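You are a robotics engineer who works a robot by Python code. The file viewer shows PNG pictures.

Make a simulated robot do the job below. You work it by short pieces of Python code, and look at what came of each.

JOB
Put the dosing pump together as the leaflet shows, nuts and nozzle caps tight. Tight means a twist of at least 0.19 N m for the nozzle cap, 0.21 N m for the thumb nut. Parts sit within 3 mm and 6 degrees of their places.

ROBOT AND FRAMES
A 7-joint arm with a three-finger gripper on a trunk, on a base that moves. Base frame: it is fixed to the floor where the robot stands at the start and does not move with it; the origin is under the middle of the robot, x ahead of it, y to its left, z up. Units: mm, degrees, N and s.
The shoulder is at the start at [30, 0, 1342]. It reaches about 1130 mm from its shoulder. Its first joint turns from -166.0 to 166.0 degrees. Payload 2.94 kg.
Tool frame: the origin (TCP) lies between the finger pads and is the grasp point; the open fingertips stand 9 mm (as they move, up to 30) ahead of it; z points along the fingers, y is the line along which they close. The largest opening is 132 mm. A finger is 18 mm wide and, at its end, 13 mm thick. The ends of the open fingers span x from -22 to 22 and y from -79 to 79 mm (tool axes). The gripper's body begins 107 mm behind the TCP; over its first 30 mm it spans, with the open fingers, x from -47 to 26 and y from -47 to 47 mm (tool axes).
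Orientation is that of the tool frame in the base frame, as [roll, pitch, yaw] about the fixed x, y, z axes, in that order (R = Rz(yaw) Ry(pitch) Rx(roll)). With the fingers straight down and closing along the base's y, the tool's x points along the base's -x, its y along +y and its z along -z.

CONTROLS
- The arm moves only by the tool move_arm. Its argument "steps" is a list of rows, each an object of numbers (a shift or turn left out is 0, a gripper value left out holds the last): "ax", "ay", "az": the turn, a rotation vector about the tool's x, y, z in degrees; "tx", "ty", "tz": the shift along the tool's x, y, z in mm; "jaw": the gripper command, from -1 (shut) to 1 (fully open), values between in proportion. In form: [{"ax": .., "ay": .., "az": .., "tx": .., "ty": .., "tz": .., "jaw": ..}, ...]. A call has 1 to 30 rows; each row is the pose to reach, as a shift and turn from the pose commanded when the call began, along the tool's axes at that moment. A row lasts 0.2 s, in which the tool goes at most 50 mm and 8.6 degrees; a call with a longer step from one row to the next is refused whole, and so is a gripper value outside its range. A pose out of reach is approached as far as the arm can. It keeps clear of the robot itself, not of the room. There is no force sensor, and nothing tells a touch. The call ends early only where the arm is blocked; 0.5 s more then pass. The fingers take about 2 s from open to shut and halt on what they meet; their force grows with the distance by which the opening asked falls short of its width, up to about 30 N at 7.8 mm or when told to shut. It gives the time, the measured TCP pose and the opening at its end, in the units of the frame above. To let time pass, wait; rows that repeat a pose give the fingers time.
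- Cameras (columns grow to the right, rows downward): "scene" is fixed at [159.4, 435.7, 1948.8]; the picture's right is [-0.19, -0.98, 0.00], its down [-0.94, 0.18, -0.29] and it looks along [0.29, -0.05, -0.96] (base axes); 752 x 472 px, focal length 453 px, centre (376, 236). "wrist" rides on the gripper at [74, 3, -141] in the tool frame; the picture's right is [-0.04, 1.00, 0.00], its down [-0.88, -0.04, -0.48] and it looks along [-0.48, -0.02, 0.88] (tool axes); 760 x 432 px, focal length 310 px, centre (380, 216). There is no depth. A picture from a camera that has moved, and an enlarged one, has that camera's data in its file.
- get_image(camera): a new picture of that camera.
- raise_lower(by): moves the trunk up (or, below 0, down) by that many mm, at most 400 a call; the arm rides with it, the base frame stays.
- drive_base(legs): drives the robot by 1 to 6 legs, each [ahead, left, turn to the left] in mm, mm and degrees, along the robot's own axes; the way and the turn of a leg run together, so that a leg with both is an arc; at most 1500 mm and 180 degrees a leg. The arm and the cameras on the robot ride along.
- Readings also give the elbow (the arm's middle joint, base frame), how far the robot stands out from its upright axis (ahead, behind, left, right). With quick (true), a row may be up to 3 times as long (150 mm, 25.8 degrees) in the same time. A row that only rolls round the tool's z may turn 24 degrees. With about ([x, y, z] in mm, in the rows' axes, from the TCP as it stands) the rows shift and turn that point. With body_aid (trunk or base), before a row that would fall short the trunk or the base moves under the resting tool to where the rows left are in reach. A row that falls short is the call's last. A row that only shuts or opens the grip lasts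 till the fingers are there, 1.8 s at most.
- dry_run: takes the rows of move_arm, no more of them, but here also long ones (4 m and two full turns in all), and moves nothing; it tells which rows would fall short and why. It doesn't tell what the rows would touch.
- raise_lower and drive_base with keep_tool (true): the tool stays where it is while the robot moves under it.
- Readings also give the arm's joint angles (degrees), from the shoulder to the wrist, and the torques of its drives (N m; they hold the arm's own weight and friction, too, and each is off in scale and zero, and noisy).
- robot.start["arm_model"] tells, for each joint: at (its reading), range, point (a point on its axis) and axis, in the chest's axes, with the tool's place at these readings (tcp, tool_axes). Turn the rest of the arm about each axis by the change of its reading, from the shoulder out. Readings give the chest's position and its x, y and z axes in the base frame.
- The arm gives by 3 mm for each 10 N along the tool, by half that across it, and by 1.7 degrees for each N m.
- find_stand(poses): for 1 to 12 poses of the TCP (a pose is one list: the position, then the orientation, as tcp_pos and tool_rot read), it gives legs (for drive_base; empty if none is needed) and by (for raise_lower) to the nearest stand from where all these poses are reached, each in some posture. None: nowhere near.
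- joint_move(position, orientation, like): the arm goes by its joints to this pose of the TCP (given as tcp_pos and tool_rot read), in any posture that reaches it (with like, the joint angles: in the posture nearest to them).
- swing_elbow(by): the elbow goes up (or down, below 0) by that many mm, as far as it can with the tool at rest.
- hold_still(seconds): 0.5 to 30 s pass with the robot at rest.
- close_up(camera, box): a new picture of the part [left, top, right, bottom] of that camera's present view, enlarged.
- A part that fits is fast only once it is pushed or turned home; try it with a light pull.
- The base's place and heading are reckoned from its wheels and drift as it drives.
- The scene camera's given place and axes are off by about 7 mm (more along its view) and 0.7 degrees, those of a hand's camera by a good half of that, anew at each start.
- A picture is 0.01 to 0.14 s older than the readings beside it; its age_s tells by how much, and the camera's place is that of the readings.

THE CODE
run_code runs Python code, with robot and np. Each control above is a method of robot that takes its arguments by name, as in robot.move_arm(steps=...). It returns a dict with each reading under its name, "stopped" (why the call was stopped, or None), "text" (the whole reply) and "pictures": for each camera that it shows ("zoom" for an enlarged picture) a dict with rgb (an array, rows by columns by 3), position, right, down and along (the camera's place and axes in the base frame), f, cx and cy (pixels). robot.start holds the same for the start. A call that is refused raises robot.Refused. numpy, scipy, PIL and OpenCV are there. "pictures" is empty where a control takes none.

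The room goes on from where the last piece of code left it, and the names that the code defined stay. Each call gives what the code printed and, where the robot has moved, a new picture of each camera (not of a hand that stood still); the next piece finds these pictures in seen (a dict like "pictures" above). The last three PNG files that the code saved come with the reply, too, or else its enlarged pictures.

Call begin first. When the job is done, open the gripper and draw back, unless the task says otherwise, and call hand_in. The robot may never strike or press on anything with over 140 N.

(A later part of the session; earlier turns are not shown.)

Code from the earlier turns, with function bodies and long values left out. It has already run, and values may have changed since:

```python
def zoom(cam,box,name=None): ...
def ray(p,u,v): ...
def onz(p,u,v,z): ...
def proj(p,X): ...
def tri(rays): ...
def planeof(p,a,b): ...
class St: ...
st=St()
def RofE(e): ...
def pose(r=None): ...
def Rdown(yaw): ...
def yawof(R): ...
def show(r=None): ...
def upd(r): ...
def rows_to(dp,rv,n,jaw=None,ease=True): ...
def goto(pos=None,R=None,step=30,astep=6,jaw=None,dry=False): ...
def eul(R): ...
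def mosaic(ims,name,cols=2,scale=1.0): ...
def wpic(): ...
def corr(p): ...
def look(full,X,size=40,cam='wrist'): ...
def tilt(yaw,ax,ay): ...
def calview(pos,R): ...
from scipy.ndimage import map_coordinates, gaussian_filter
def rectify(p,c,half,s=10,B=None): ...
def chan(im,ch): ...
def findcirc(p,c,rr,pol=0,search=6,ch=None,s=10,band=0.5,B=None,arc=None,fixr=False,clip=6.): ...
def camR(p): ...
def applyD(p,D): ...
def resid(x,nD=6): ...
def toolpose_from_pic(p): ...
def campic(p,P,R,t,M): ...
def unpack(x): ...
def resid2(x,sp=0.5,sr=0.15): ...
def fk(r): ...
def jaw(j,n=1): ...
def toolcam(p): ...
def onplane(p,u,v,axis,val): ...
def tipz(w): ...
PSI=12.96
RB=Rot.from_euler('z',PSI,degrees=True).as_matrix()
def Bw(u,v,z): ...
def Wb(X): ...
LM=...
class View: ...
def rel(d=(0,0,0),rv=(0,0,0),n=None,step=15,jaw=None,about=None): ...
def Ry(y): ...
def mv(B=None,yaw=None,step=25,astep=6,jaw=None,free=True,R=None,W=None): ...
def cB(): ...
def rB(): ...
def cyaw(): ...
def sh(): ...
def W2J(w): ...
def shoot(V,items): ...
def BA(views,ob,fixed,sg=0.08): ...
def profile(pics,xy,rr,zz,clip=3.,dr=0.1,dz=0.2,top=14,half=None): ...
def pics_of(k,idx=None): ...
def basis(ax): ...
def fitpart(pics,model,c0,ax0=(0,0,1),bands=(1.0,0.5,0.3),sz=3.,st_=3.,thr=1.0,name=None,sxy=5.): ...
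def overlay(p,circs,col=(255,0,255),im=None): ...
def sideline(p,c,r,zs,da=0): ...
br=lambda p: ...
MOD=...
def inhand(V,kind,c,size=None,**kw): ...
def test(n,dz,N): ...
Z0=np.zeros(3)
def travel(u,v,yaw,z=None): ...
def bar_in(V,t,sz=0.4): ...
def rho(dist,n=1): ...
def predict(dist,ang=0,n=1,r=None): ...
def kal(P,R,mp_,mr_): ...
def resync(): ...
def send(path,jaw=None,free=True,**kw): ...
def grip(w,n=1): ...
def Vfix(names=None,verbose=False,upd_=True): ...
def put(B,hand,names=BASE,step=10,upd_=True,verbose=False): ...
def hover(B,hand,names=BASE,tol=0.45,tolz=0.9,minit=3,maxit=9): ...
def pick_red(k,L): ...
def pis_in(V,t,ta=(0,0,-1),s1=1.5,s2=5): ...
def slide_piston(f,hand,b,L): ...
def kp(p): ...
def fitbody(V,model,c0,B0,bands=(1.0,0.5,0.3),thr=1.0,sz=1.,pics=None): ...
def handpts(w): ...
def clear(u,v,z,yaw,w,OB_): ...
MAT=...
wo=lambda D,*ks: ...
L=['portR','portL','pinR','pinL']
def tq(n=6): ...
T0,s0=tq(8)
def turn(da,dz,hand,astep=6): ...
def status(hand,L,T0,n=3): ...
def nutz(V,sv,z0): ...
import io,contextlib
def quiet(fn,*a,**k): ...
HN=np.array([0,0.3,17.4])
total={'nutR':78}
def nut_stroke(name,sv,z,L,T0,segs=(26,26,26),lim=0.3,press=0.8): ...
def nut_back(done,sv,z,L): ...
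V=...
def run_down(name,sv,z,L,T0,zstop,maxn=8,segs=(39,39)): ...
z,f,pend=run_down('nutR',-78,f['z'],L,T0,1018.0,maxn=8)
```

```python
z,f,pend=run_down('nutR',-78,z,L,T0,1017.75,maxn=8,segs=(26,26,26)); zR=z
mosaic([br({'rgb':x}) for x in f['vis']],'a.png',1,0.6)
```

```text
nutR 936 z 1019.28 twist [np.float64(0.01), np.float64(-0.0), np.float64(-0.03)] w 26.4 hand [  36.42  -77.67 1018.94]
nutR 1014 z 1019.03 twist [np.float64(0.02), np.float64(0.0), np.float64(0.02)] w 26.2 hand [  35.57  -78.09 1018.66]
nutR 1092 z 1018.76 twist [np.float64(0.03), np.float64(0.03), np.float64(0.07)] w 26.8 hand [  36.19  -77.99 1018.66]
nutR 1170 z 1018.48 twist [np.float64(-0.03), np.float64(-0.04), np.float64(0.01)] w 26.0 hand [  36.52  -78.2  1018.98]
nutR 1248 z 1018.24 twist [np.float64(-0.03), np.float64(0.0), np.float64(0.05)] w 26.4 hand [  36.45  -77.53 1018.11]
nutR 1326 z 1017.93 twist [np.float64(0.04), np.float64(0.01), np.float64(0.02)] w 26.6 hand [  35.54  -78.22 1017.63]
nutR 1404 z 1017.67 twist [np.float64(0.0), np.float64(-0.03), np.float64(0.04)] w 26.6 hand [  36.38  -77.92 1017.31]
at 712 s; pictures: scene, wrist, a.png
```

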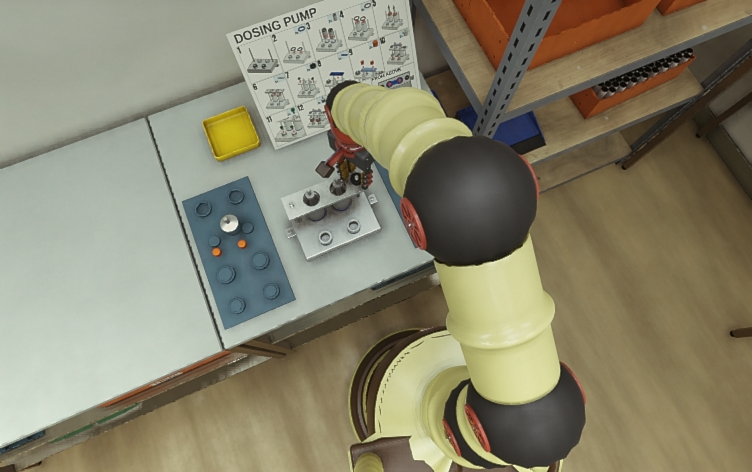

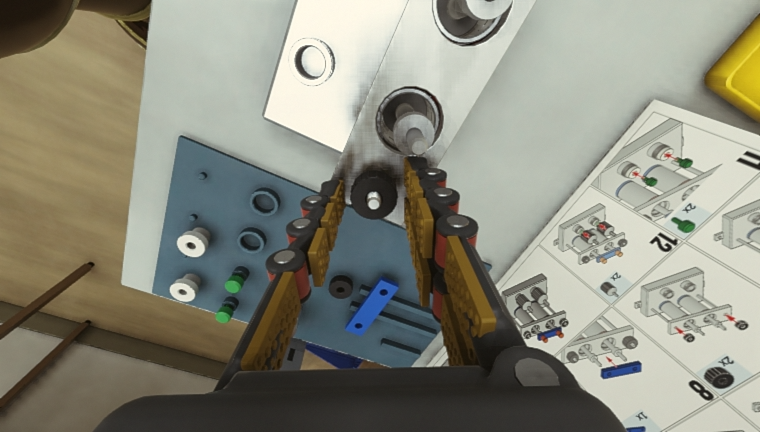

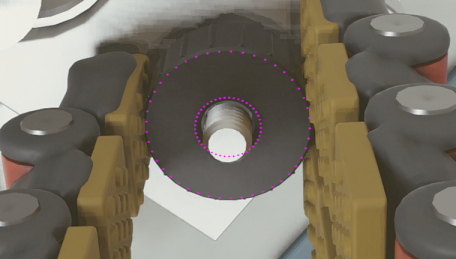

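```python
mv(cB()+[0,0,30],step=8)
c=Wb(LM['nut2']['c']); L=['gr1','gr2','yokeR','cap2','yokeL']
travel(c[0],c[1],5); V=put((c[0],c[1],990),Z0,L,step=20); V=put((c[0],c[1],945),Z0,L+['nut2'],step=15); print(V.used)
V=hover((c[0],c[1],920),Z0,L+['nut2'],tol=0.45,tolz=0.7,minit=2); print(V.used)
grip(20); sh(); V=Vfix(L,upd_=False); f1=inhand(V,'nut',Bw(*c),bands=(1.0,0.6,0.3),sz=0.5,thr=0.25)
mv(cB()+[0,0,25],step=5); V=Vfix(L); f2=inhand(V,'nut',V.P+V.R@f1['t'],bands=(0.6,0.3),sz=0.3,thr=0.25); del LM['nut2']; del MAT['nut2']
travel(36,78,118); L=['portR','portL','pinR','pinL']; V=Vfix(L+['studL'],True)
mosaic([br({'rgb':x}) for x in f1['vis']+f2['vis']],'a.png',2,0.7)
```

```text
at [  73.03 -253.41  987.83] err [-0.13 -0.   -2.17] e [-0.03 -0.   -0.59] tilt [-0.37  0.33] n 2 w 36.7 tq [-0.81, -38.17, -22.69, -14.39, -0.12, 0.04, -0.23]
at [  74.65 -252.83  946.03] err [1.49 0.58 1.03] e [0.75 0.29 0.5 ] tilt [-0.37  0.3 ] n 2 w 36.7 tq [-0.7, -39.19, -22.12, -13.65, -0.02, 0.0, -0.27]
['cap2', 'yokeL']
at [  70.75 -252.37  920.94] err [-2.41  1.03 -2.06] e [-1.51  0.67 -1.3 ] tilt [-0.42  0.26] n 3 w 36.7 tq [-0.57, -39.8, -22.44, -13.08, -0.06, -0.05, -0.32]
at [  73.35 -252.51  919.2 ] err [ 0.19  0.9  -0.8 ] e [-0.77  1.08 -1.38] tilt [-0.4  0.3] n 3 w 36.7 tq [-0.5, -40.01, -22.39, -13.02, -0.11, -0.02, -0.27]
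at [  73.86 -253.42  918.78] err [ 0.7  -0.01 -1.22] e [-0.05  0.8  -1.97] tilt [-0.38  0.36] n 3 w 36.7 tq [-0.71, -40.32, -22.0, -13.19, -0.1, 0.02, -0.27]
at [  72.93 -253.77  919.64] err [-0.23 -0.37 -0.36] e [-0.2   0.34 -1.73] tilt [-0.34  0.35] n 2 w 36.7 tq [-0.16, -40.15, -22.53, -13.59, -0.18, -0.02, -0.23]
['cap2', 'yokeL']
cmd [  73.16 -254.07  921.41] 5.1 read-cmd [-0.73 -0.06 -1.61] rot [-0.19 -0.47  0.02] w 26.3 J7 -23.3 tq [-0.61, -38.06, -21.8, -13.43, -0.27, 0.06, -0.17]
nut B [  73.35 -253.68  902.14] tilt [-0.62  0.06] | tool [-1.29 -0.15 18.25] tilt [0.6  0.26] inl [0.57, 0.88] sd [0.15 0.04 0.33 0.53 0.5 ]
nut B [  74.85 -253.85  927.63] tilt [-2.27  0.31] | tool [-1.36 -0.17 18.24] tilt [2.18 0.6 ] inl [0.53, 0.74] sd [0.12 0.04 0.26 0.75 0.47]
  fix ['portR', 'portL', 'pinR', 'pinL', 'studL'] e [ 1.15 -0.07 -0.61 -0.08  0.04  0.06] maxres 1.2
at 734 s; pictures: scene, wrist, a.png
```

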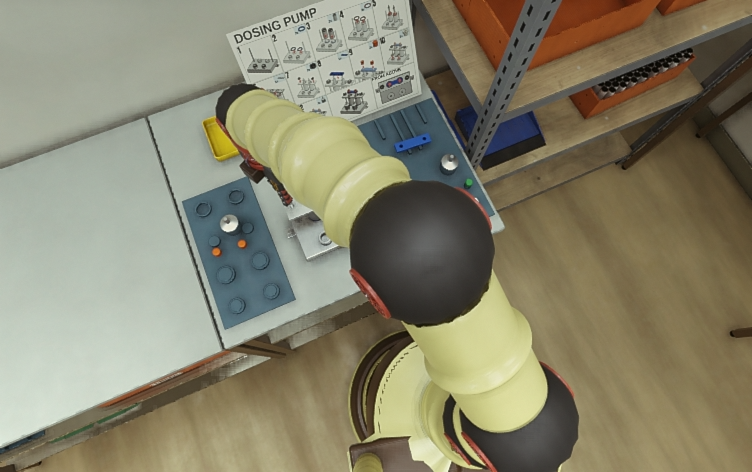

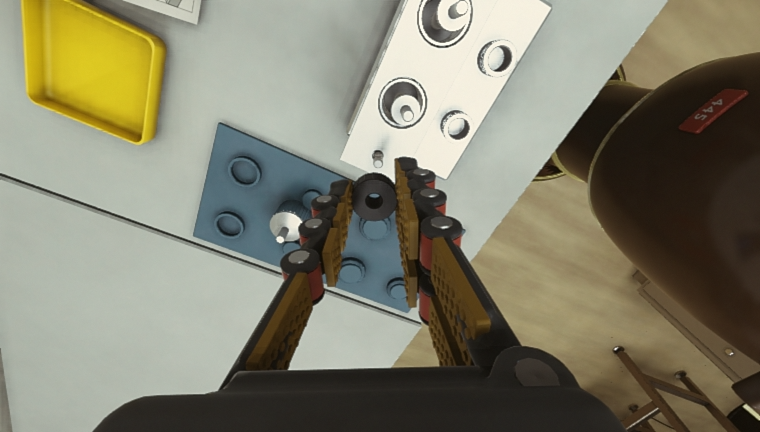

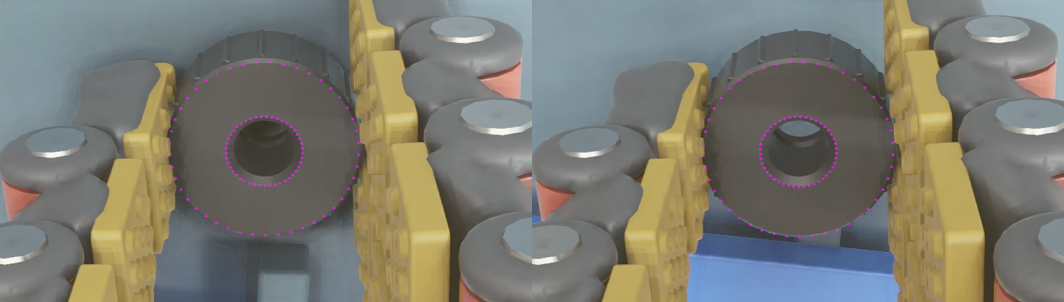

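```python
ntop=f1['t'].copy(); hand=ntop+[0,0,15.4]
V=put((36,78,1045),hand,L+['studL'],step=15); V=hover((36,78,1026),hand,L,tol=0.4); T0L,s0=tq(8); print('idle',T0L,s0)
for z in (1022.5,1019,1014,1009,1006,1004.5):
    V=put((36,78,z),hand,L,upd_=False)
    if V.err[2]>1.8: print('resistance'); break
f=nutz(V,78,V.X[2]+15.4)
assert V.X[2]<1008.5
for i in range(3):
    turn(-26,-0.1,hand); V=status(hand,L,T0L)
f=nutz(V,78,V.X[2]+15.4); total['nutL']=78
mosaic([br({'rgb':x}) for x in f['vis']],'a.png',1,0.6)
```

```text
at [  34.36   78.06 1045.49] err [-1.64  0.06  0.49] e [-0.79  0.02  0.24] tilt [-0.02 -0.1 ] n 3 w 26.3 tq [-1.28, -31.64, -21.23, -16.31, -0.16, 0.04, -0.15]
at [  35.43   78.62 1032.28] err [-0.57  0.62  0.28] e [-0.43  0.39  0.2 ] tilt [-0.02 -0.08] n 3 w 26.3 tq [-0.55, -33.41, -22.38, -15.35, -0.14, 0.01, -0.24]
at [  35.32   78.88 1029.62] err [-0.68  0.88  0.62] e [-0.76  0.88  0.59] tilt [-0.01 -0.09] n 3 w 26.3 tq [-1.07, -32.26, -22.14, -15.98, -0.16, -0.04, -0.18]
at [  35.15   78.47 1025.27] err [-0.85  0.47 -0.73] e [-1.1   0.88 -0.2 ] tilt [-0.04 -0.09] n 3 w 26.3 tq [-1.0, -32.93, -22.15, -16.2, -0.19, 0.21, -0.2]
at [  35.91   77.89 1026.2 ] err [-0.09 -0.11  0.2 ] e [-0.9   0.58 -0.  ] tilt [ 0.  -0.1] n 3 w 26.3 tq [-0.27, -33.07, -22.21, -16.0, -0.16, 0.16, -0.23]
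idle [ -0.77 -33.24 -22.15 -15.56  -0.15   0.07  -0.22] [0.13 0.1  0.17 0.11 0.04 0.04 0.02]
at [  35.75   76.92 1023.51] err [-0.25 -1.08  1.01] e [-0.54  0.35 -0.  ] tilt [-0.03 -0.09] n 3 w 26.3 tq [-1.53, -33.41, -22.11, -15.33, -0.18, 0.07, -0.19]
at [  36.54   77.56 1020.11] err [ 0.54 -0.44  1.11] e [-0.32  0.21 -0.  ] tilt [-0.02 -0.04] n 3 w 26.3 tq [0.02, -33.9, -21.51, -15.15, -0.42, 0.06, -0.26]
at [  36.15   77.36 1015.87] err [ 0.15 -0.64  1.87] e [-0.19  0.12 -0.  ] tilt [-0.1   0.08] n 3 w 26.3 tq [1.53, -32.94, -21.77, -15.86, -0.98, -0.47, -0.26]
resistance
   nut top: fit [  36.22   77.29 1031.33] tilt [-0.13 -0.32] | coaxial z 1029.68 side 0.14 stud [36.04 78.07] 0.8333333333333334
Traceback (most recent call last):
  File "code85", line 8, in <module>
    assert V.X[2]<1008.5
           ^^^^^^^^^^^^^
AssertionError
at 744 s; pictures: scene, wrist, 2827_zoom.png, 2828_zoom.png, 2829_zoom.png
```

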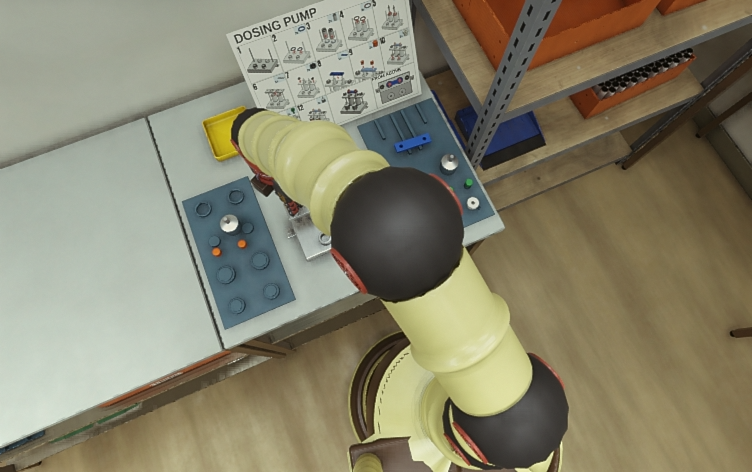

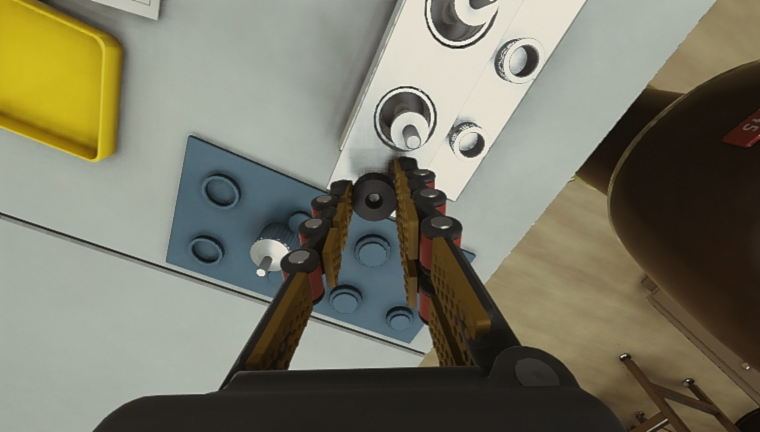

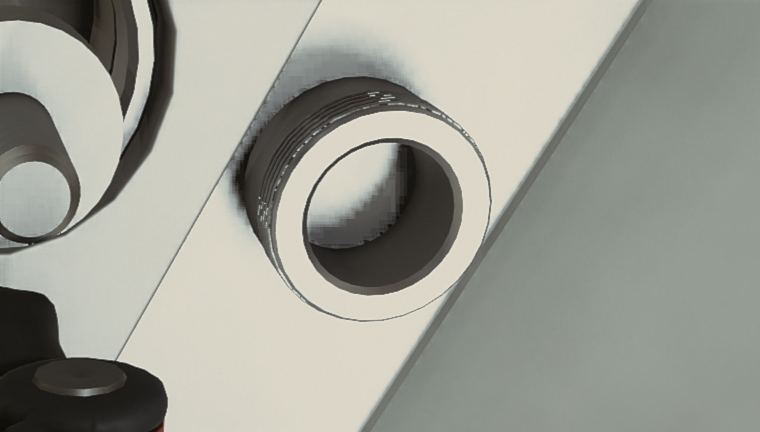

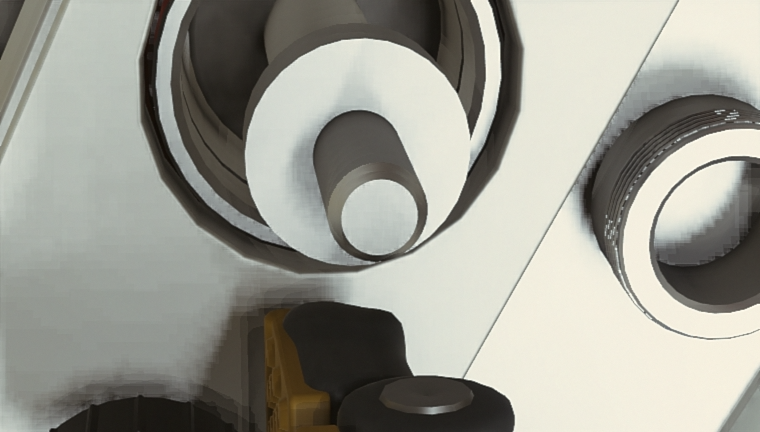

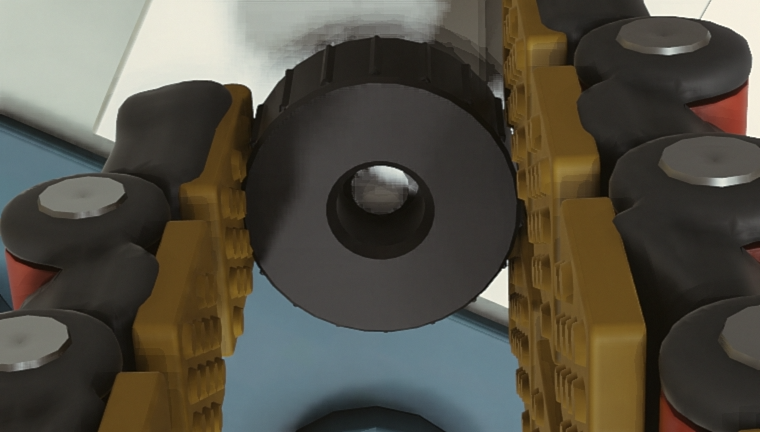

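```python
st.cP=st.cP+RB@np.array([0,-0.9,0.8])
for z in (1013,1009,1006.5,1005):
    V=put((36,78,z),hand,L,upd_=False)
    if V.err[2]>1.8: print('resistance'); break
f=nutz(V,78,V.X[2]+15.4)
assert V.X[2]<1008.5
for i in range(3):
    turn(-26,-0.1,hand); V=status(hand,L,T0L)
f=nutz(V,78,V.X[2]+15.4); total['nutL']=78
mosaic([br({'rgb':x}) for x in f['vis']],'a.png',1,0.6)
```

```text
at [  36.     77.33 1014.06] err [ 0.   -0.67  1.06] e [-0.12  0.07 -0.  ] tilt [-0.   0.1] n 3 w 26.3 tq [0.09, -32.96, -21.59, -15.22, -0.96, -0.2, -0.18]
at [  36.64   77.71 1009.52] err [ 0.64 -0.29  0.52] e [-0.07  0.04 -0.  ] tilt [-0.09  0.03] n 3 w 26.3 tq [0.5, -34.22, -21.91, -15.77, -0.81, -0.65, -0.2]
at [  36.23   77.67 1008.17] err [ 0.23 -0.33  1.67] e [-0.04  0.03 -0.  ] tilt [0.03 0.  ] n 3 w 26.3 tq [1.13, -32.05, -21.97, -15.77, -0.6, -0.31, -0.31]
at [  36.13   77.82 1007.28] err [ 0.13 -0.18  2.28] e [-0.03  0.02 -0.  ] tilt [0.05 0.06] n 3 w 26.3 tq [1.23, -29.43, -19.76, -15.07, -1.15, -0.91, -0.18]
resistance
   nut top: fit [  36.05   78.07 1022.57] tilt [-0.35  0.15] | coaxial z 1022.51 side 0.00 stud [36.03 78.09] 1.0
part [  36.25   77.61 1007.15] -cmd [ 0.23 -0.38  2.25] yaw 92.1 (cmd 91.6) n 2 w 26.3 dT [ 1.78  1.57  1.07  0.14 -0.8  -0.92  0.01]
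part [  35.99   77.82 1006.61] -cmd [-0.04 -0.16  1.81] yaw 66.2 (cmd 65.6) n 2 w 26.3 dT [-0.4   3.12  1.94  0.34  0.08 -1.04  0.05]
part [  35.91   77.92 1006.35] -cmd [-0.12 -0.06  1.65] yaw 40.3 (cmd 39.6) n 3 w 26.3 dT [-0.11  1.42  0.97 -0.06  0.04 -0.86 -0.01]
   nut top: fit [  36.16   78.06 1021.77] tilt [0.51 0.3 ] | coaxial z 1022.29 side 0.01 stud [35.95 77.93] 1.0
at 754 s; pictures: scene, wrist, a.png
```

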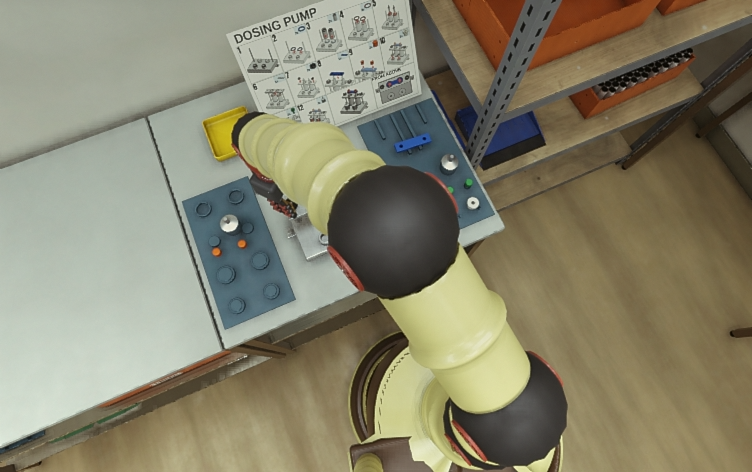

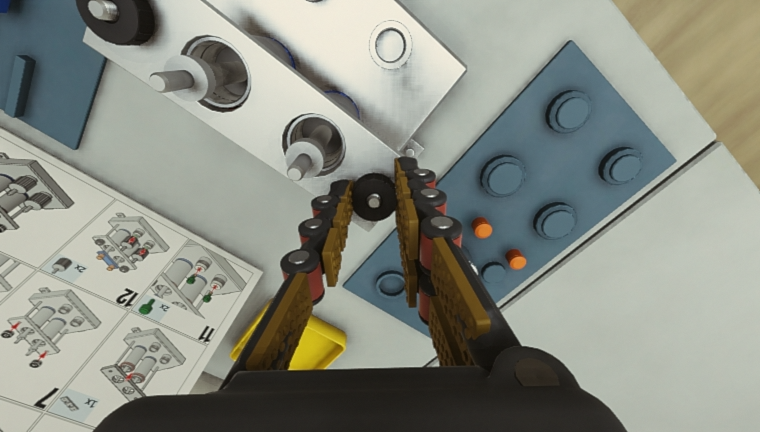

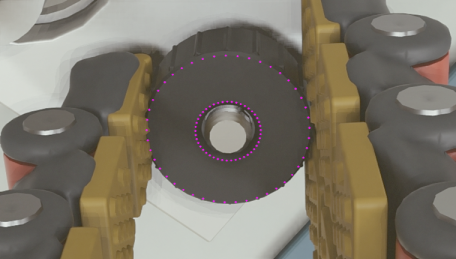

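```python
mv(cB()+[0,0,1.2],free=False); L=['portR','portL','pinR','pinL','studL']; nut_back(78,78,1022.3,L)
z,f,pend=run_down('nutL',78,1022.29,L,T0L,1017.75,maxn=9)
mosaic([br({'rgb':x}) for x in f['vis']],'a.png',1,0.4)
```

```text
nutL 156 z 1022.01 twist [np.float64(0.01), np.float64(0.03)] w 26.4 hand [  35.78   77.67 1021.69]
nutL 234 z 1021.74 twist [np.float64(-0.02), np.float64(0.07)] w 26.9 hand [  36.25   77.73 1021.27]
nutL 312 z 1021.46 twist [np.float64(0.05), np.float64(0.07)] w 26.3 hand [  35.64   78.1  1020.41]
nutL 390 z 1021.16 twist [np.float64(0.07), np.float64(0.07)] w 26.0 hand [  36.05   78.43 1020.73]
nutL 468 z 1020.92 twist [np.float64(0.03), np.float64(-0.02)] w 26.4 hand [  35.99   77.72 1020.61]
nutL 546 z 1020.66 twist [np.float64(-0.03), np.float64(0.02)] w 26.4 hand [  36.25   77.94 1020.03]
nutL 624 z 1020.44 twist [np.float64(0.01), np.float64(-0.03)] w 25.8 hand [  35.8    78.56 1019.91]
nutL 702 z 1020.20 twist [np.float64(-0.03), np.float64(0.06)] w 26.2 hand [  36.77   78.62 1018.94]
nutL 780 z 1019.90 twist [np.float64(-0.02), np.float64(0.04)] w 26.4 hand [  35.95   77.43 1019.65]
at 872 s; pictures: scene, wrist, a.png
```

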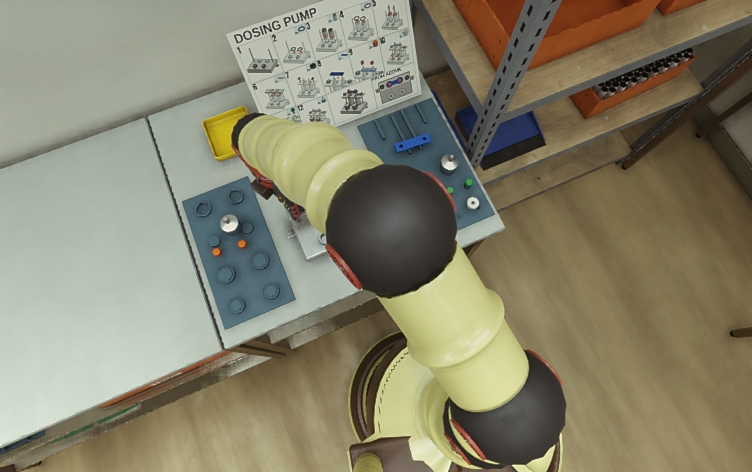

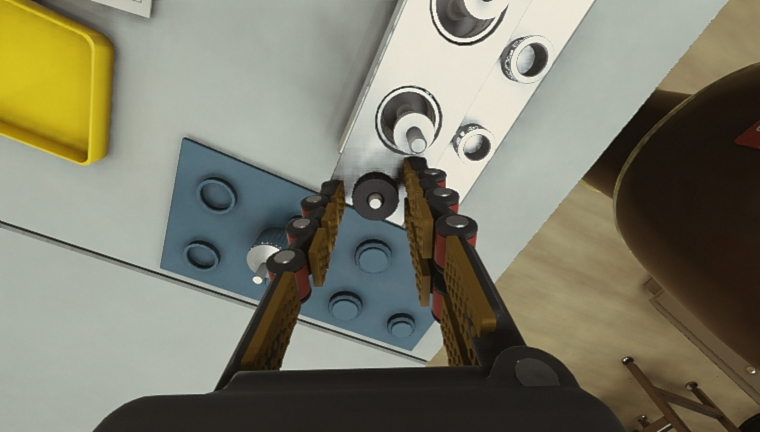

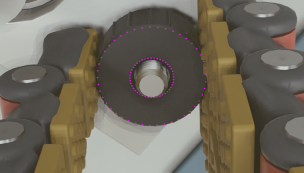

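```python
z,f,pend=run_down('nutL',78,z,L,T0L,1017.8,maxn=8); zL=z
mosaic([br({'rgb':x}) for x in f['vis']],'a.png',1,0.4)
```

```text
nutL 858 z 1019.61 twist [np.float64(0.03), np.float64(-0.04)] w 26.8 hand [  36.08   78.3  1019.4 ]
nutL 936 z 1019.41 twist [np.float64(-0.06), np.float64(-0.02)] w 26.5 hand [  35.41   78.23 1019.02]
nutL 1014 z 1019.04 twist [np.float64(-0.04), np.float64(0.07)] w 26.4 hand [  36.42   78.06 1019.23]
nutL 1092 z 1018.78 twist [np.float64(0.03), np.float64(0.04)] w 26.5 hand [  36.16   77.85 1018.37]
nutL 1170 z 1018.61 twist [np.float64(0.03), np.float64(0.06)] w 26.1 hand [  35.2    77.65 1017.38]
nutL 1248 z 1018.32 twist [np.float64(0.02), np.float64(-0.0)] w 26.3 hand [  36.08   78.15 1018.34]
nutL 1326 z 1018.17 twist [np.float64(0.06), np.float64(0.06)] w 26.2 hand [  36.23   77.72 1018.03]
nutL 1404 z 1018.14 twist [np.float64(0.1), np.float64(0.06)] w 25.8 hand [  35.15   77.43 1017.3 ]
at 973 s; pictures: scene, wrist, a.png
```

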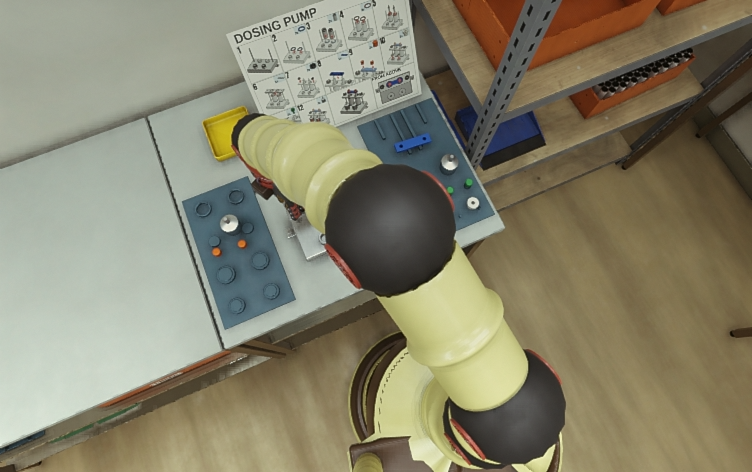

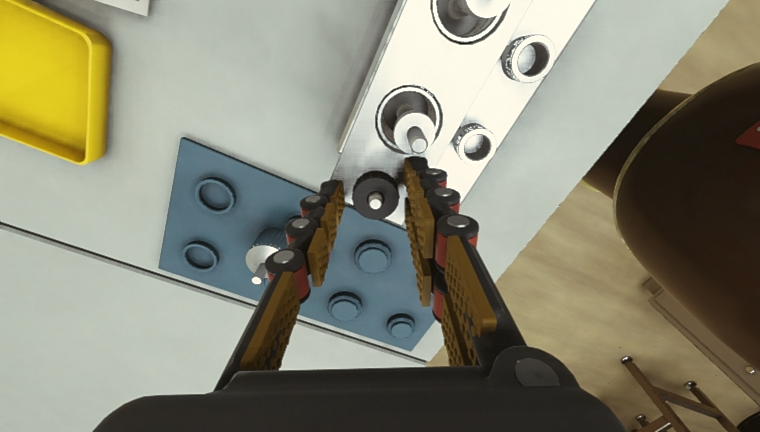

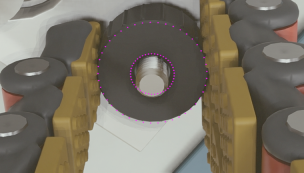

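```python
def ribs(V,c,r,dz,n=None):
    """brightness along a circle on the part's flank, against world angle"""
    p=V.z(c,2.6*r); a0=np.degrees(np.arctan2(p['position'][1]-c[1],p['position'][0]-c[0])); A=np.arange(round(a0)-45,round(a0)+45,0.25); out=0
    g=p['rgb'].astype(float).mean(2)
    for d in dz:
        X=c+np.stack([r*np.cos(np.radians(A)),r*np.sin(np.radians(A)),0*A+d],-1); uv=proj(p,X)-0.5; out=out+map_coordinates(g,[uv[:,1],uv[:,0]],order=1)
    out=out/len(dz); out=np.abs(out-gaussian_filter(out,16)); w=np.hanning(len(A))
    if n is None: return {k:round(float(abs((w*out*np.exp(1j*k*np.radians(A))).sum())),1) for k in range(12,40)}
    s=(w*out*np.exp(1j*n*np.radians(A))).sum(); return np.degrees(np.angle(s))/n,p
def tighten(name,sv,z,L,T0,hand,room,step=8,goal=0.42,n=4,r=14.1,dz=(-3,-5,-7),nr=20,c=None):
    done=0; ims=[]; hist=[]
    while done+step<=room:
        turn(-step,0,hand); done+=step; T=tq(n)[0]-T0; V=Vfix(L,upd_=False); cc=Bw(36,sv,z) if c is None else c
        ph,p=ribs(V,cc,r,dz,nr); ims.append(br(p)); hist.append(T[6])
        print(name,total[name]+done,'twist %.2f'%T[6],'yaw lag %.1f'%((yawof(V.R)-PSI-cyaw()+180)%360-180),'rib phase %.1f'%ph,'hand',Wb(V.P+V.R@hand),'w',st.r['gripper_width'],T[[0,1,5]])
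        if abs(T[6])>goal or st.r['stopped']: break
    total[name]+=done; mosaic(ims[-4:],'a.png',2,0.7); return done,hist
V=Vfix(L); print(ribs(V,Bw(36,78,1017.7),14.1,(-3,-5,-7)))
grip(20); done,hist=tighten('nutL',78,1017.6,['portR','portL','pinL','studL'],T0L,HN,78)
```

```text
{12: 33.7, 13: 39.2, 14: 47.6, 15: 57.8, 16: 67.4, 17: 73.9, 18: 75.6, 19: 72.7, 20: 66.5, 21: 59.2, 22: 52.8, 23: 47.9, 24: 43.6, 25: 39.0, 26: 33.8, 27: 28.9, 28: 25.3, 29: 23.8, 30: 24.6, 31: 27.6, 32: 31.9, 33: 36.4, 34: 39.4, 35: 39.8, 36: 37.4, 37: 32.8, 38: 27.6, 39: 23.6}
nutL 1412 twist 0.05 yaw lag 0.1 rib phase 6.2 hand [  35.88   77.92 1017.53] w 25.8 [-0.72 -0.9  -0.13]
nutL 1420 twist 0.04 yaw lag 0.2 rib phase -2.3 hand [  35.86   77.94 1017.55] w 25.8 [ 0.94 -2.68  0.68]
nutL 1428 twist 0.01 yaw lag 0.1 rib phase 7.5 hand [  35.89   78.04 1017.42] w 25.8 [-0.77 -4.6   0.16]
nutL 1436 twist 0.05 yaw lag 0.1 rib phase -0.8 hand [  35.93   78.09 1017.42] w 25.8 [ 0.97 -4.65  0.63]
nutL 1444 twist 0.04 yaw lag 0.3 rib phase -8.6 hand [  35.97   78.1  1017.41] w 25.8 [-0.56 -2.6   0.02]
nutL 1452 twist 0.07 yaw lag 0.1 rib phase 2.2 hand [  36.02   78.13 1017.37] w 25.8 [-0.88 -5.08 -0.12]
nutL 1460 twist 0.11 yaw lag 0.3 rib phase -7.0 hand [  36.1    78.21 1017.31] w 25.8 [-0.91 -5.2  -0.18]
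nutL 1468 twist 0.04 yaw lag 0.1 rib phase 4.1 hand [  36.17   78.21 1017.47] w 25.8 [-0.87 -5.48 -0.15]
nutL 1476 twist 0.06 yaw lag -0.0 rib phase -3.4 hand [  36.3    78.21 1017.44] w 25.8 [-0.64 -5.43 -0.24]
at 1000 s; pictures: scene, wrist, a.png
```

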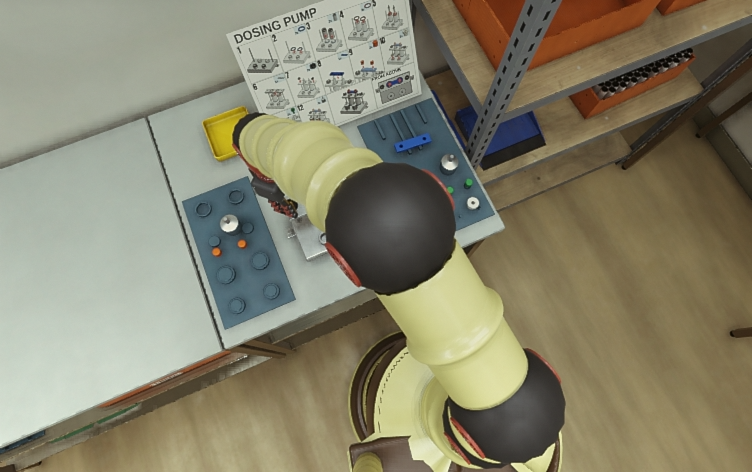

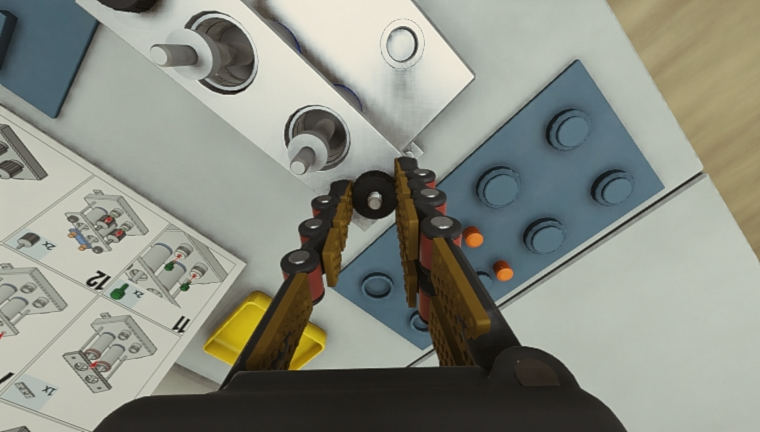

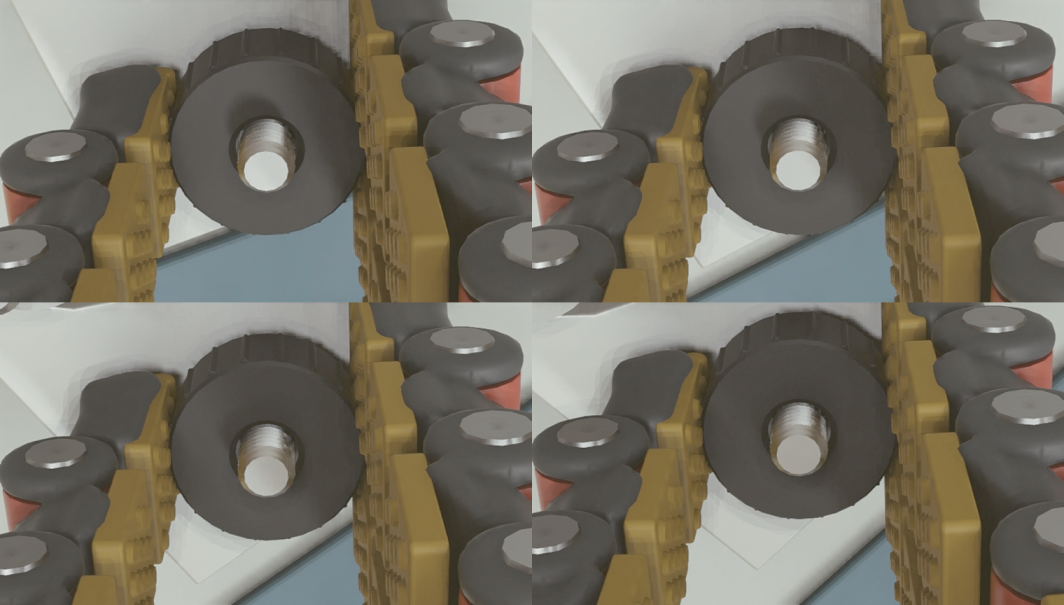

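```python
def tighten(name,sv,z,L,T0,hand,room,step=8,goal=0.42,n=4,r=14.1,dz=(-3,-5,-7),nr=18,c=None):
    done=0; ims=[]; hist=[]; zc=0
    while done+step<=room:
        turn(-step,zc,hand); done+=step; T=tq(n)[0]-T0; V=Vfix(L,upd_=False); cc=Bw(36,sv,z) if c is None else c
        zc=float(np.clip((T[1]-1.0)/4,-1,0.6))
        ph,p=ribs(V,cc,r,dz,nr); ims.append(br(p)); hist.append(T[6]); yw=(yawof(V.R)-PSI+180)%360-180; per=360/nr
        print(name,total[name]+done,'twist %.2f'%T[6],'yaw lag %.1f'%((yw-cyaw()+180)%360-180),'rib %.1f, to hand %.1f'%(ph%per,(ph-yw)%per),'hand',Wb(V.P+V.R@hand),'w',st.r['gripper_width'],T[[0,1,5]])
        if abs(T[6])>goal or st.r['stopped']: break
    total[name]+=done; mosaic(ims[-4:],'a.png',2,0.6); return done,hist
LL=['portR','portL','pinL','studL']
mv(cB()-[0,0,1.5],free=False); nut_back(done,78,1017.6,LL); grip(20); done,hist=tighten('nutL',78,1017.4,LL,T0L,HN,78,step=7.8)
```

```text
nutL 1483.8 twist 0.11 yaw lag 0.1 rib 6.7, to hand 16.9 hand [  36.15   77.85 1017.54] w 26.3 [-0.53  1.23  0.99]
nutL 1491.6 twist 0.12 yaw lag 0.4 rib 1.0, to hand 18.6 hand [  36.27   77.18 1017.59] w 25.9 [-2.79  1.35  1.24]
nutL 1499.4 twist 0.06 yaw lag 0.4 rib 14.2, to hand 19.7 hand [  36.17   77.17 1017.33] w 25.9 [-1.41  1.4   0.86]
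nutL 1507.2 twist 0.11 yaw lag 0.4 rib 7.7, to hand 1.0 hand [  36.     76.71 1017.34] w 25.9 [-3.01  1.48  0.24]
nutL 1515.0 twist 0.13 yaw lag 0.1 rib 2.8, to hand 4.1 hand [  35.55   76.46 1017.39] w 25.9 [-2.32 -0.51  0.18]
nutL 1522.8 twist 0.03 yaw lag 0.3 rib 17.8, to hand 6.8 hand [  35.16   76.46 1017.35] w 25.9 [-2.31  0.08  0.34]
nutL 1530.6 twist 0.10 yaw lag 0.6 rib 12.0, to hand 8.5 hand [  34.78   76.53 1017.25] w 25.9 [-1.6   0.04 -0.31]
nutL 1538.4 twist 0.08 yaw lag 0.3 rib 4.3, to hand 8.8 hand [  34.57   76.69 1017.23] w 25.9 [-1.22 -0.24 -0.31]
nutL 1546.2 twist 0.12 yaw lag 0.2 rib 18.0, to hand 10.4 hand [  34.42   76.93 1017.18] w 25.9 [-1.42 -0.54 -0.38]
nutL 1554.0 twist 0.11 yaw lag 0.2 rib 10.8, to hand 11.0 hand [  34.35   77.22 1017.12] w 25.9 [-1.52  1.27 -0.52]
at 1035 s; pictures: scene, wrist, a.png
```

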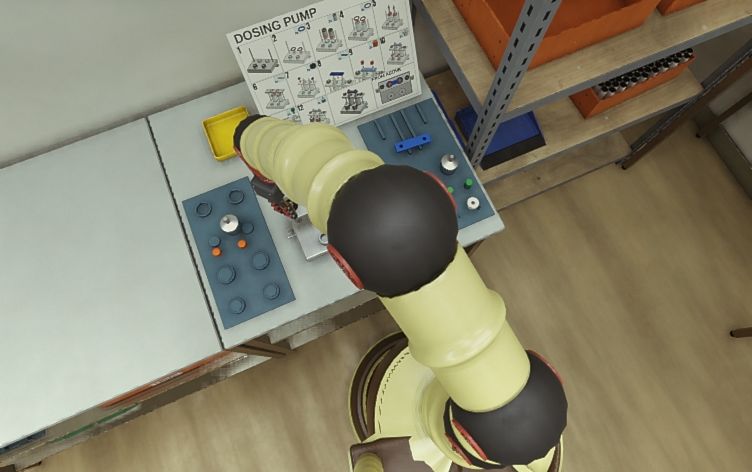

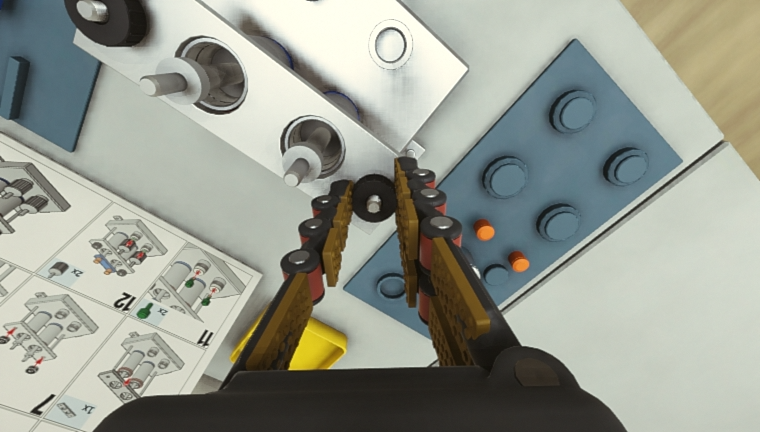

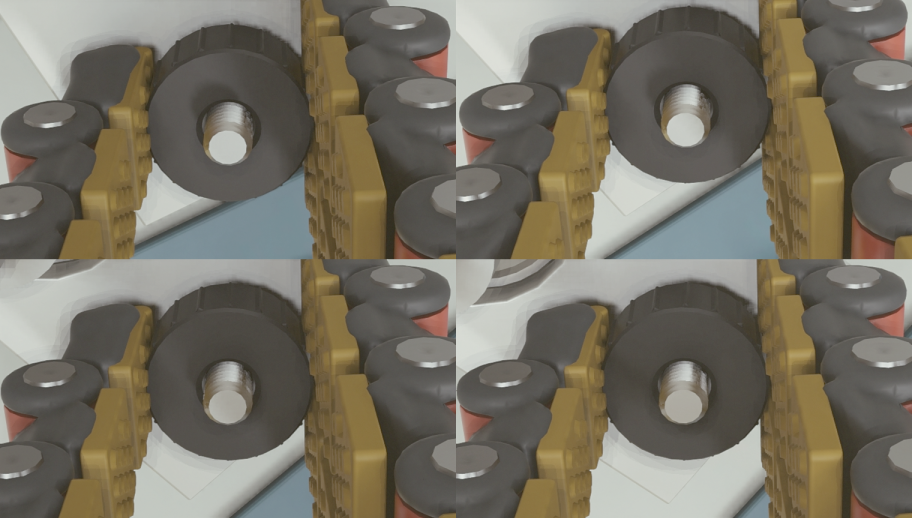

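```python
lg=st.log[-50:]
print(np.array([r['joint torques'][6]-T0L[6] for r in lg]).reshape(10,5)); print(np.array([r['clock'] for r in lg]).reshape(10,5)[:3]); print(np.array([r['joint angles'][6] for r in lg]).reshape(10,5))
print(st.r['text'])
p=V.z(Bw(36,78,1010),40,False); mosaic([br(p)],'a.png',1)
```

```text
[[ 0.19  0.18  0.12  0.09  0.08]
 [ 0.2   0.17  0.09  0.11  0.12]
 [ 0.11  0.19  0.09 -0.02 -0.01]
 [ 0.17  0.14  0.15  0.03  0.12]
 [ 0.2   0.15  0.15  0.12  0.11]
 [ 0.12  0.03  0.12  0.03 -0.04]
 [ 0.21  0.19  0.04  0.12  0.07]
 [ 0.27  0.07  0.12  0.09  0.06]
 [ 0.23  0.23  0.06  0.1   0.09]
 [ 0.23  0.11  0.14  0.07  0.14]]
[[1007.5 1008.  1008.5 1009.  1009.5]
 [1010.3 1010.8 1011.3 1011.8 1012.3]
 [1013.  1013.5 1014.  1014.5 1015. ]]
[[-94.1 -94.  -93.9 -93.9 -93.9]
 [-86.6 -86.4 -86.3 -86.3 -86.2]
 [-78.5 -78.3 -78.3 -78.3 -78.3]
 [-71.2 -70.9 -70.8 -70.8 -70.8]
 [-62.8 -62.6 -62.5 -62.4 -62.4]
 [-55.1 -55.1 -55.1 -55.1 -55.1]
 [-47.8 -47.6 -47.5 -47.5 -47.5]
 [-40.  -39.8 -39.8 -39.8 -39.7]
 [-32.1 -31.9 -31.8 -31.8 -31.8]
 [-24.3 -24.  -23.9 -23.9 -23.8]]
clock: 1034.7
tcp_pos: [542.0, 547.3, 1033.5]
tool_rot: [-179.8, 0.1, -127.2]
gripper_width: 25.9
joint angles: [-28.9, 12.0, 33.5, 92.3, -0.2, 41.8, -23.8]
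joint torques: [-2.35, -31.43, -21.42, -15.85, 0.46, -0.19, -0.08]
elbow: [266.9, 396.0, 1583.9]
trunk travel left (down, up): [-302.0, 238.0]
robot x, y, heading: [28.1, 285.0, 0.1]
stands out: [576.0, 271.0, 327.0, 270.0]
chest position: [33.2, 285.2, 1238.0]
chest axes: [[1.0, -0.0006, -0.0039], [0.0006, 1.0, -0.0021], [0.0039, 0.0021, 1.0]]
at 1035 s; pictures: a.png
```

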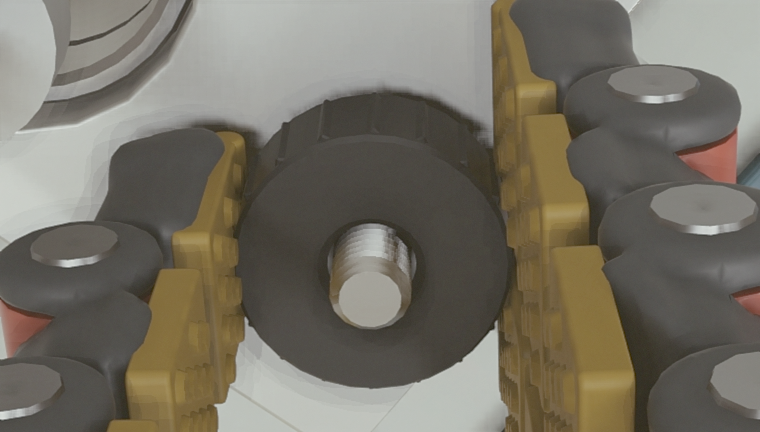

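```python
def tighten(name,sv,z,L,T0,hand,room,step=8,goal=0.5,r=14.1,dz=(-3,-5,-7),nr=18,c=None):
    done=0; ims=[]; hist=[]; zc=0; cc=Bw(36,sv,z) if c is None else c; per=360/nr
    V=Vfix(L,upd_=False); ph0,p=ribs(V,cc,r,dz,nr); real=0
    while done+step<=room+1e-6:
        r_=turn(-step,zc,hand); done+=step; Ti=np.array(r_['joint torques'])-T0; T=tq(1)[0]-T0; V=Vfix(L,upd_=False)
        zc=float(np.clip(((T[1]+Ti[1])/2-1.0)/4,-1,0.6))
        ph,p=ribs(V,cc,r,dz,nr); ims.append(br(p)); yw=(yawof(V.R)-PSI+180)%360-180
        d=(ph0-ph-step/2+per/2)%per-per/2+step/2; ph0=ph; real+=d; hist.append((Ti[6],T[6],d))
        print(name,'%.0f'%(total[name]+done),'twist %.2f then %.2f'%(Ti[6],T[6]),'lag %.1f'%((yw-cyaw()+180)%360-180),'part turned %.1f (%.0f of %.0f)'%(d,real,done),'hand',Wb(V.P+V.R@hand),'w',st.r['gripper_width'],T[[0,1,5]])
        if (Ti[6]+T[6])/2>goal or st.r['stopped']: break
    total[name]+=done; mosaic(ims[-4:],'a.png',2,0.6); return done,hist
nut_back(done,78,1017.2,LL); grip(0); done,hist=tighten('nutL',78,1017.2,LL,T0L,HN,78,step=7.8)
```

```text
nutL 1562 twist 0.28 then 0.18 lag 0.4 part turned 6.9 (7 of 8) hand [  36.22   77.95 1017.44] w 26.3 [ 0.29 -1.67 -0.97]
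nutL 1570 twist 0.33 then 0.20 lag 0.3 part turned 8.2 (15 of 16) hand [  36.17   77.91 1017.42] w 26.3 [0.97 0.88 0.31]
nutL 1577 twist 0.31 then 0.13 lag 0.4 part turned 6.5 (22 of 23) hand [  36.16   77.94 1017.32] w 26.3 [-0.21  0.88 -0.37]
nutL 1585 twist 0.29 then 0.23 lag 0.2 part turned 7.6 (29 of 31) hand [  36.18   78.05 1017.27] w 26.3 [-1.75  1.28  0.59]
nutL 1593 twist 0.26 then 0.33 lag 0.5 part turned 1.6 (31 of 39) hand [  36.26   77.87 1017.26] w 26.1 [-2.19  2.24  0.77]
nutL 1601 twist 0.42 then 0.44 lag 0.7 part turned -0.1 (31 of 47) hand [  36.08   77.32 1017.05] w 25.7 [-2.02 -0.81  0.51]
nutL 1609 twist 0.39 then 0.42 lag 0.7 part turned 0.1 (31 of 55) hand [  35.51   76.91 1017.19] w 25.7 [-3.1   0.61  0.03]
nutL 1616 twist 0.36 then 0.35 lag 0.7 part turned 0.1 (31 of 62) hand [  34.47   76.37 1017.01] w 25.7 [-2.73  0.39 -0.7 ]
nutL 1624 twist 0.56 then 0.55 lag 1.2 part turned -0.8 (30 of 70) hand [  34.87   77.43 1017.  ] w 26.4 [-0.87 -0.49 -1.2 ]
at 1052 s; pictures: scene, wrist, a.png
```

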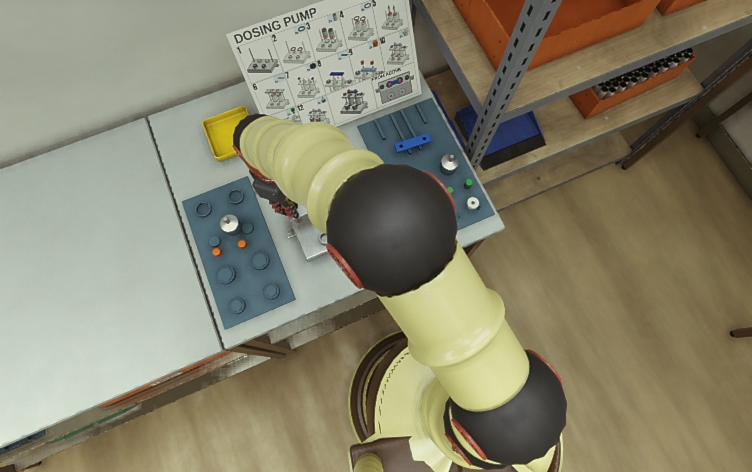

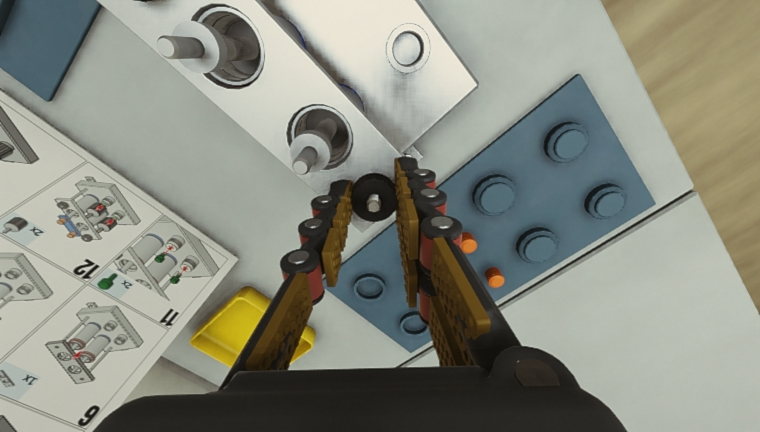

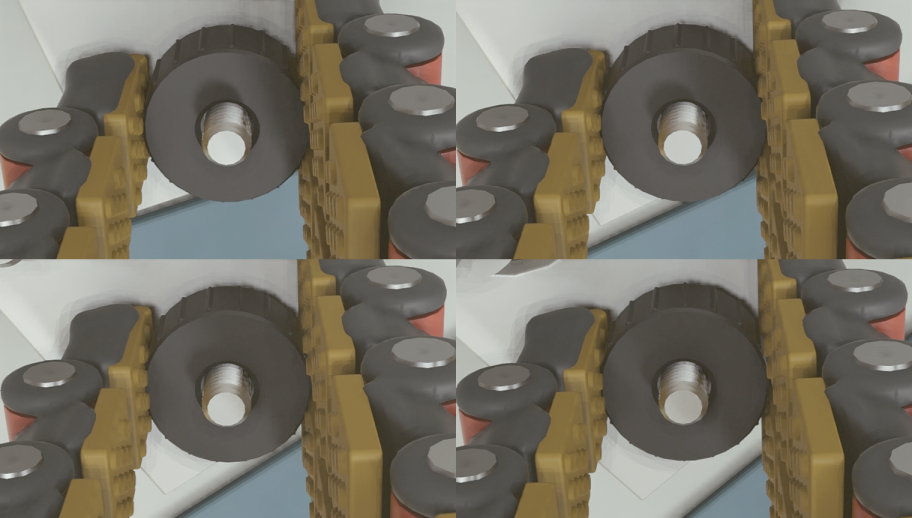

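```python
grip(37); turn(35,0.8,HN); mv(cB()+[0,0,30],step=8); travel(36,0,0); mv((36,-78,1112),-62)
LR=['portR','portL','pinR','studR']; V=put((36,-78,1045),HN,LR,step=15); V=quiet(hover,(36,-78,1017.7),HN,LR,tol=0.5,minit=3); print(V.err,V.used); T0,s0=tq(6); print(T0)
grip(0); done,hist=tighten('nutR',-78,1017.6,LR,T0,HN,78,step=13)
nut_back(done,-78,1017.4,LR); grip(0); done,hist=tighten('nutR',-78,1017.3,LR,T0,HN,78,step=9.75,goal=0.4)
```

```text
at [  34.11  -77.65 1044.79] err [-1.89  0.35 -0.21] e [-0.83  0.17 -0.1 ] tilt [-0.03 -0.1 ] n 3 w 36.3 tq [-0.44, -32.32, -21.34, -15.06, -0.03, -0.06, -0.28]
[ 0.2   0.46 -0.67] ['portR', 'pinR', 'studR']
[ -0.8  -32.05 -21.64 -14.74  -0.12   0.    -0.21]
nutR 1417 twist 0.16 then 0.11 lag -0.1 part turned 12.8 (13 of 13) hand [  36.28  -77.23 1016.55] w 25.8 [ 1.45 -1.82  0.7 ]
nutR 1430 twist 0.20 then 0.15 lag 0.4 part turned 12.6 (25 of 26) hand [  36.44  -77.27 1016.64] w 25.8 [ 2.33 -0.27  0.7 ]
nutR 1443 twist 0.17 then 0.17 lag 0.2 part turned 12.8 (38 of 39) hand [  36.58  -77.44 1016.52] w 25.8 [2.36 0.05 1.49]
nutR 1456 twist 0.25 then 0.11 lag 0.0 part turned 13.7 (52 of 52) hand [  36.69  -77.61 1016.4 ] w 25.8 [ 0.49 -0.57  1.11]
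nutR 1469 twist 0.27 then 0.12 lag 0.2 part turned 12.5 (64 of 65) hand [  36.75  -77.76 1016.4 ] w 25.8 [0.27 2.03 0.39]
nutR 1482 twist 0.24 then 0.24 lag 0.1 part turned 13.8 (78 of 78) hand [  36.84  -77.97 1016.32] w 25.8 [1.59 0.43 0.69]
nutR 1492 twist 0.33 then 0.17 lag 0.1 part turned 8.4 (8 of 10) hand [  35.93  -78.52 1018.22] w 26.3 [1.48 1.2  0.35]
nutR 1502 twist 0.36 then 0.25 lag 0.0 part turned 9.3 (18 of 20) hand [  35.78  -78.36 1018.21] w 26.3 [1.73 0.04 0.31]
nutR 1511 twist 0.40 then 0.22 lag 0.5 part turned 7.8 (26 of 29) hand [  35.72  -78.01 1018.31] w 26.3 [ 2.03  0.82 -0.52]
nutR 1521 twist 0.40 then 0.24 lag 0.3 part turned 8.2 (34 of 39) hand [  35.75  -77.84 1018.18] w 26.3 [ 1.99  1.9  -0.84]
nutR 1531 twist 0.48 then 0.29 lag 0.1 part turned 8.9 (43 of 49) hand [  35.81  -77.75 1018.08] w 26.3 [ 3.04  0.88 -0.14]
nutR 1540 twist 0.28 then 0.22 lag 0.1 part turned 4.8 (48 of 58) hand [  36.05  -77.47 1018.12] w 26.3 [ 3.25 -1.25 -0.83]
nutR 1550 twist 0.38 then 0.41 lag 0.5 part turned 2.0 (50 of 68) hand [  36.6   -77.14 1017.99] w 26.2 [3.52 1.21 0.06]
nutR 1560 twist 0.37 then 0.13 lag 0.1 part turned 1.1 (51 of 78) hand [  37.71  -76.99 1017.83] w 26.2 [4.36 0.18 1.68]
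at 1094 s; pictures: scene, wrist, a.png
```

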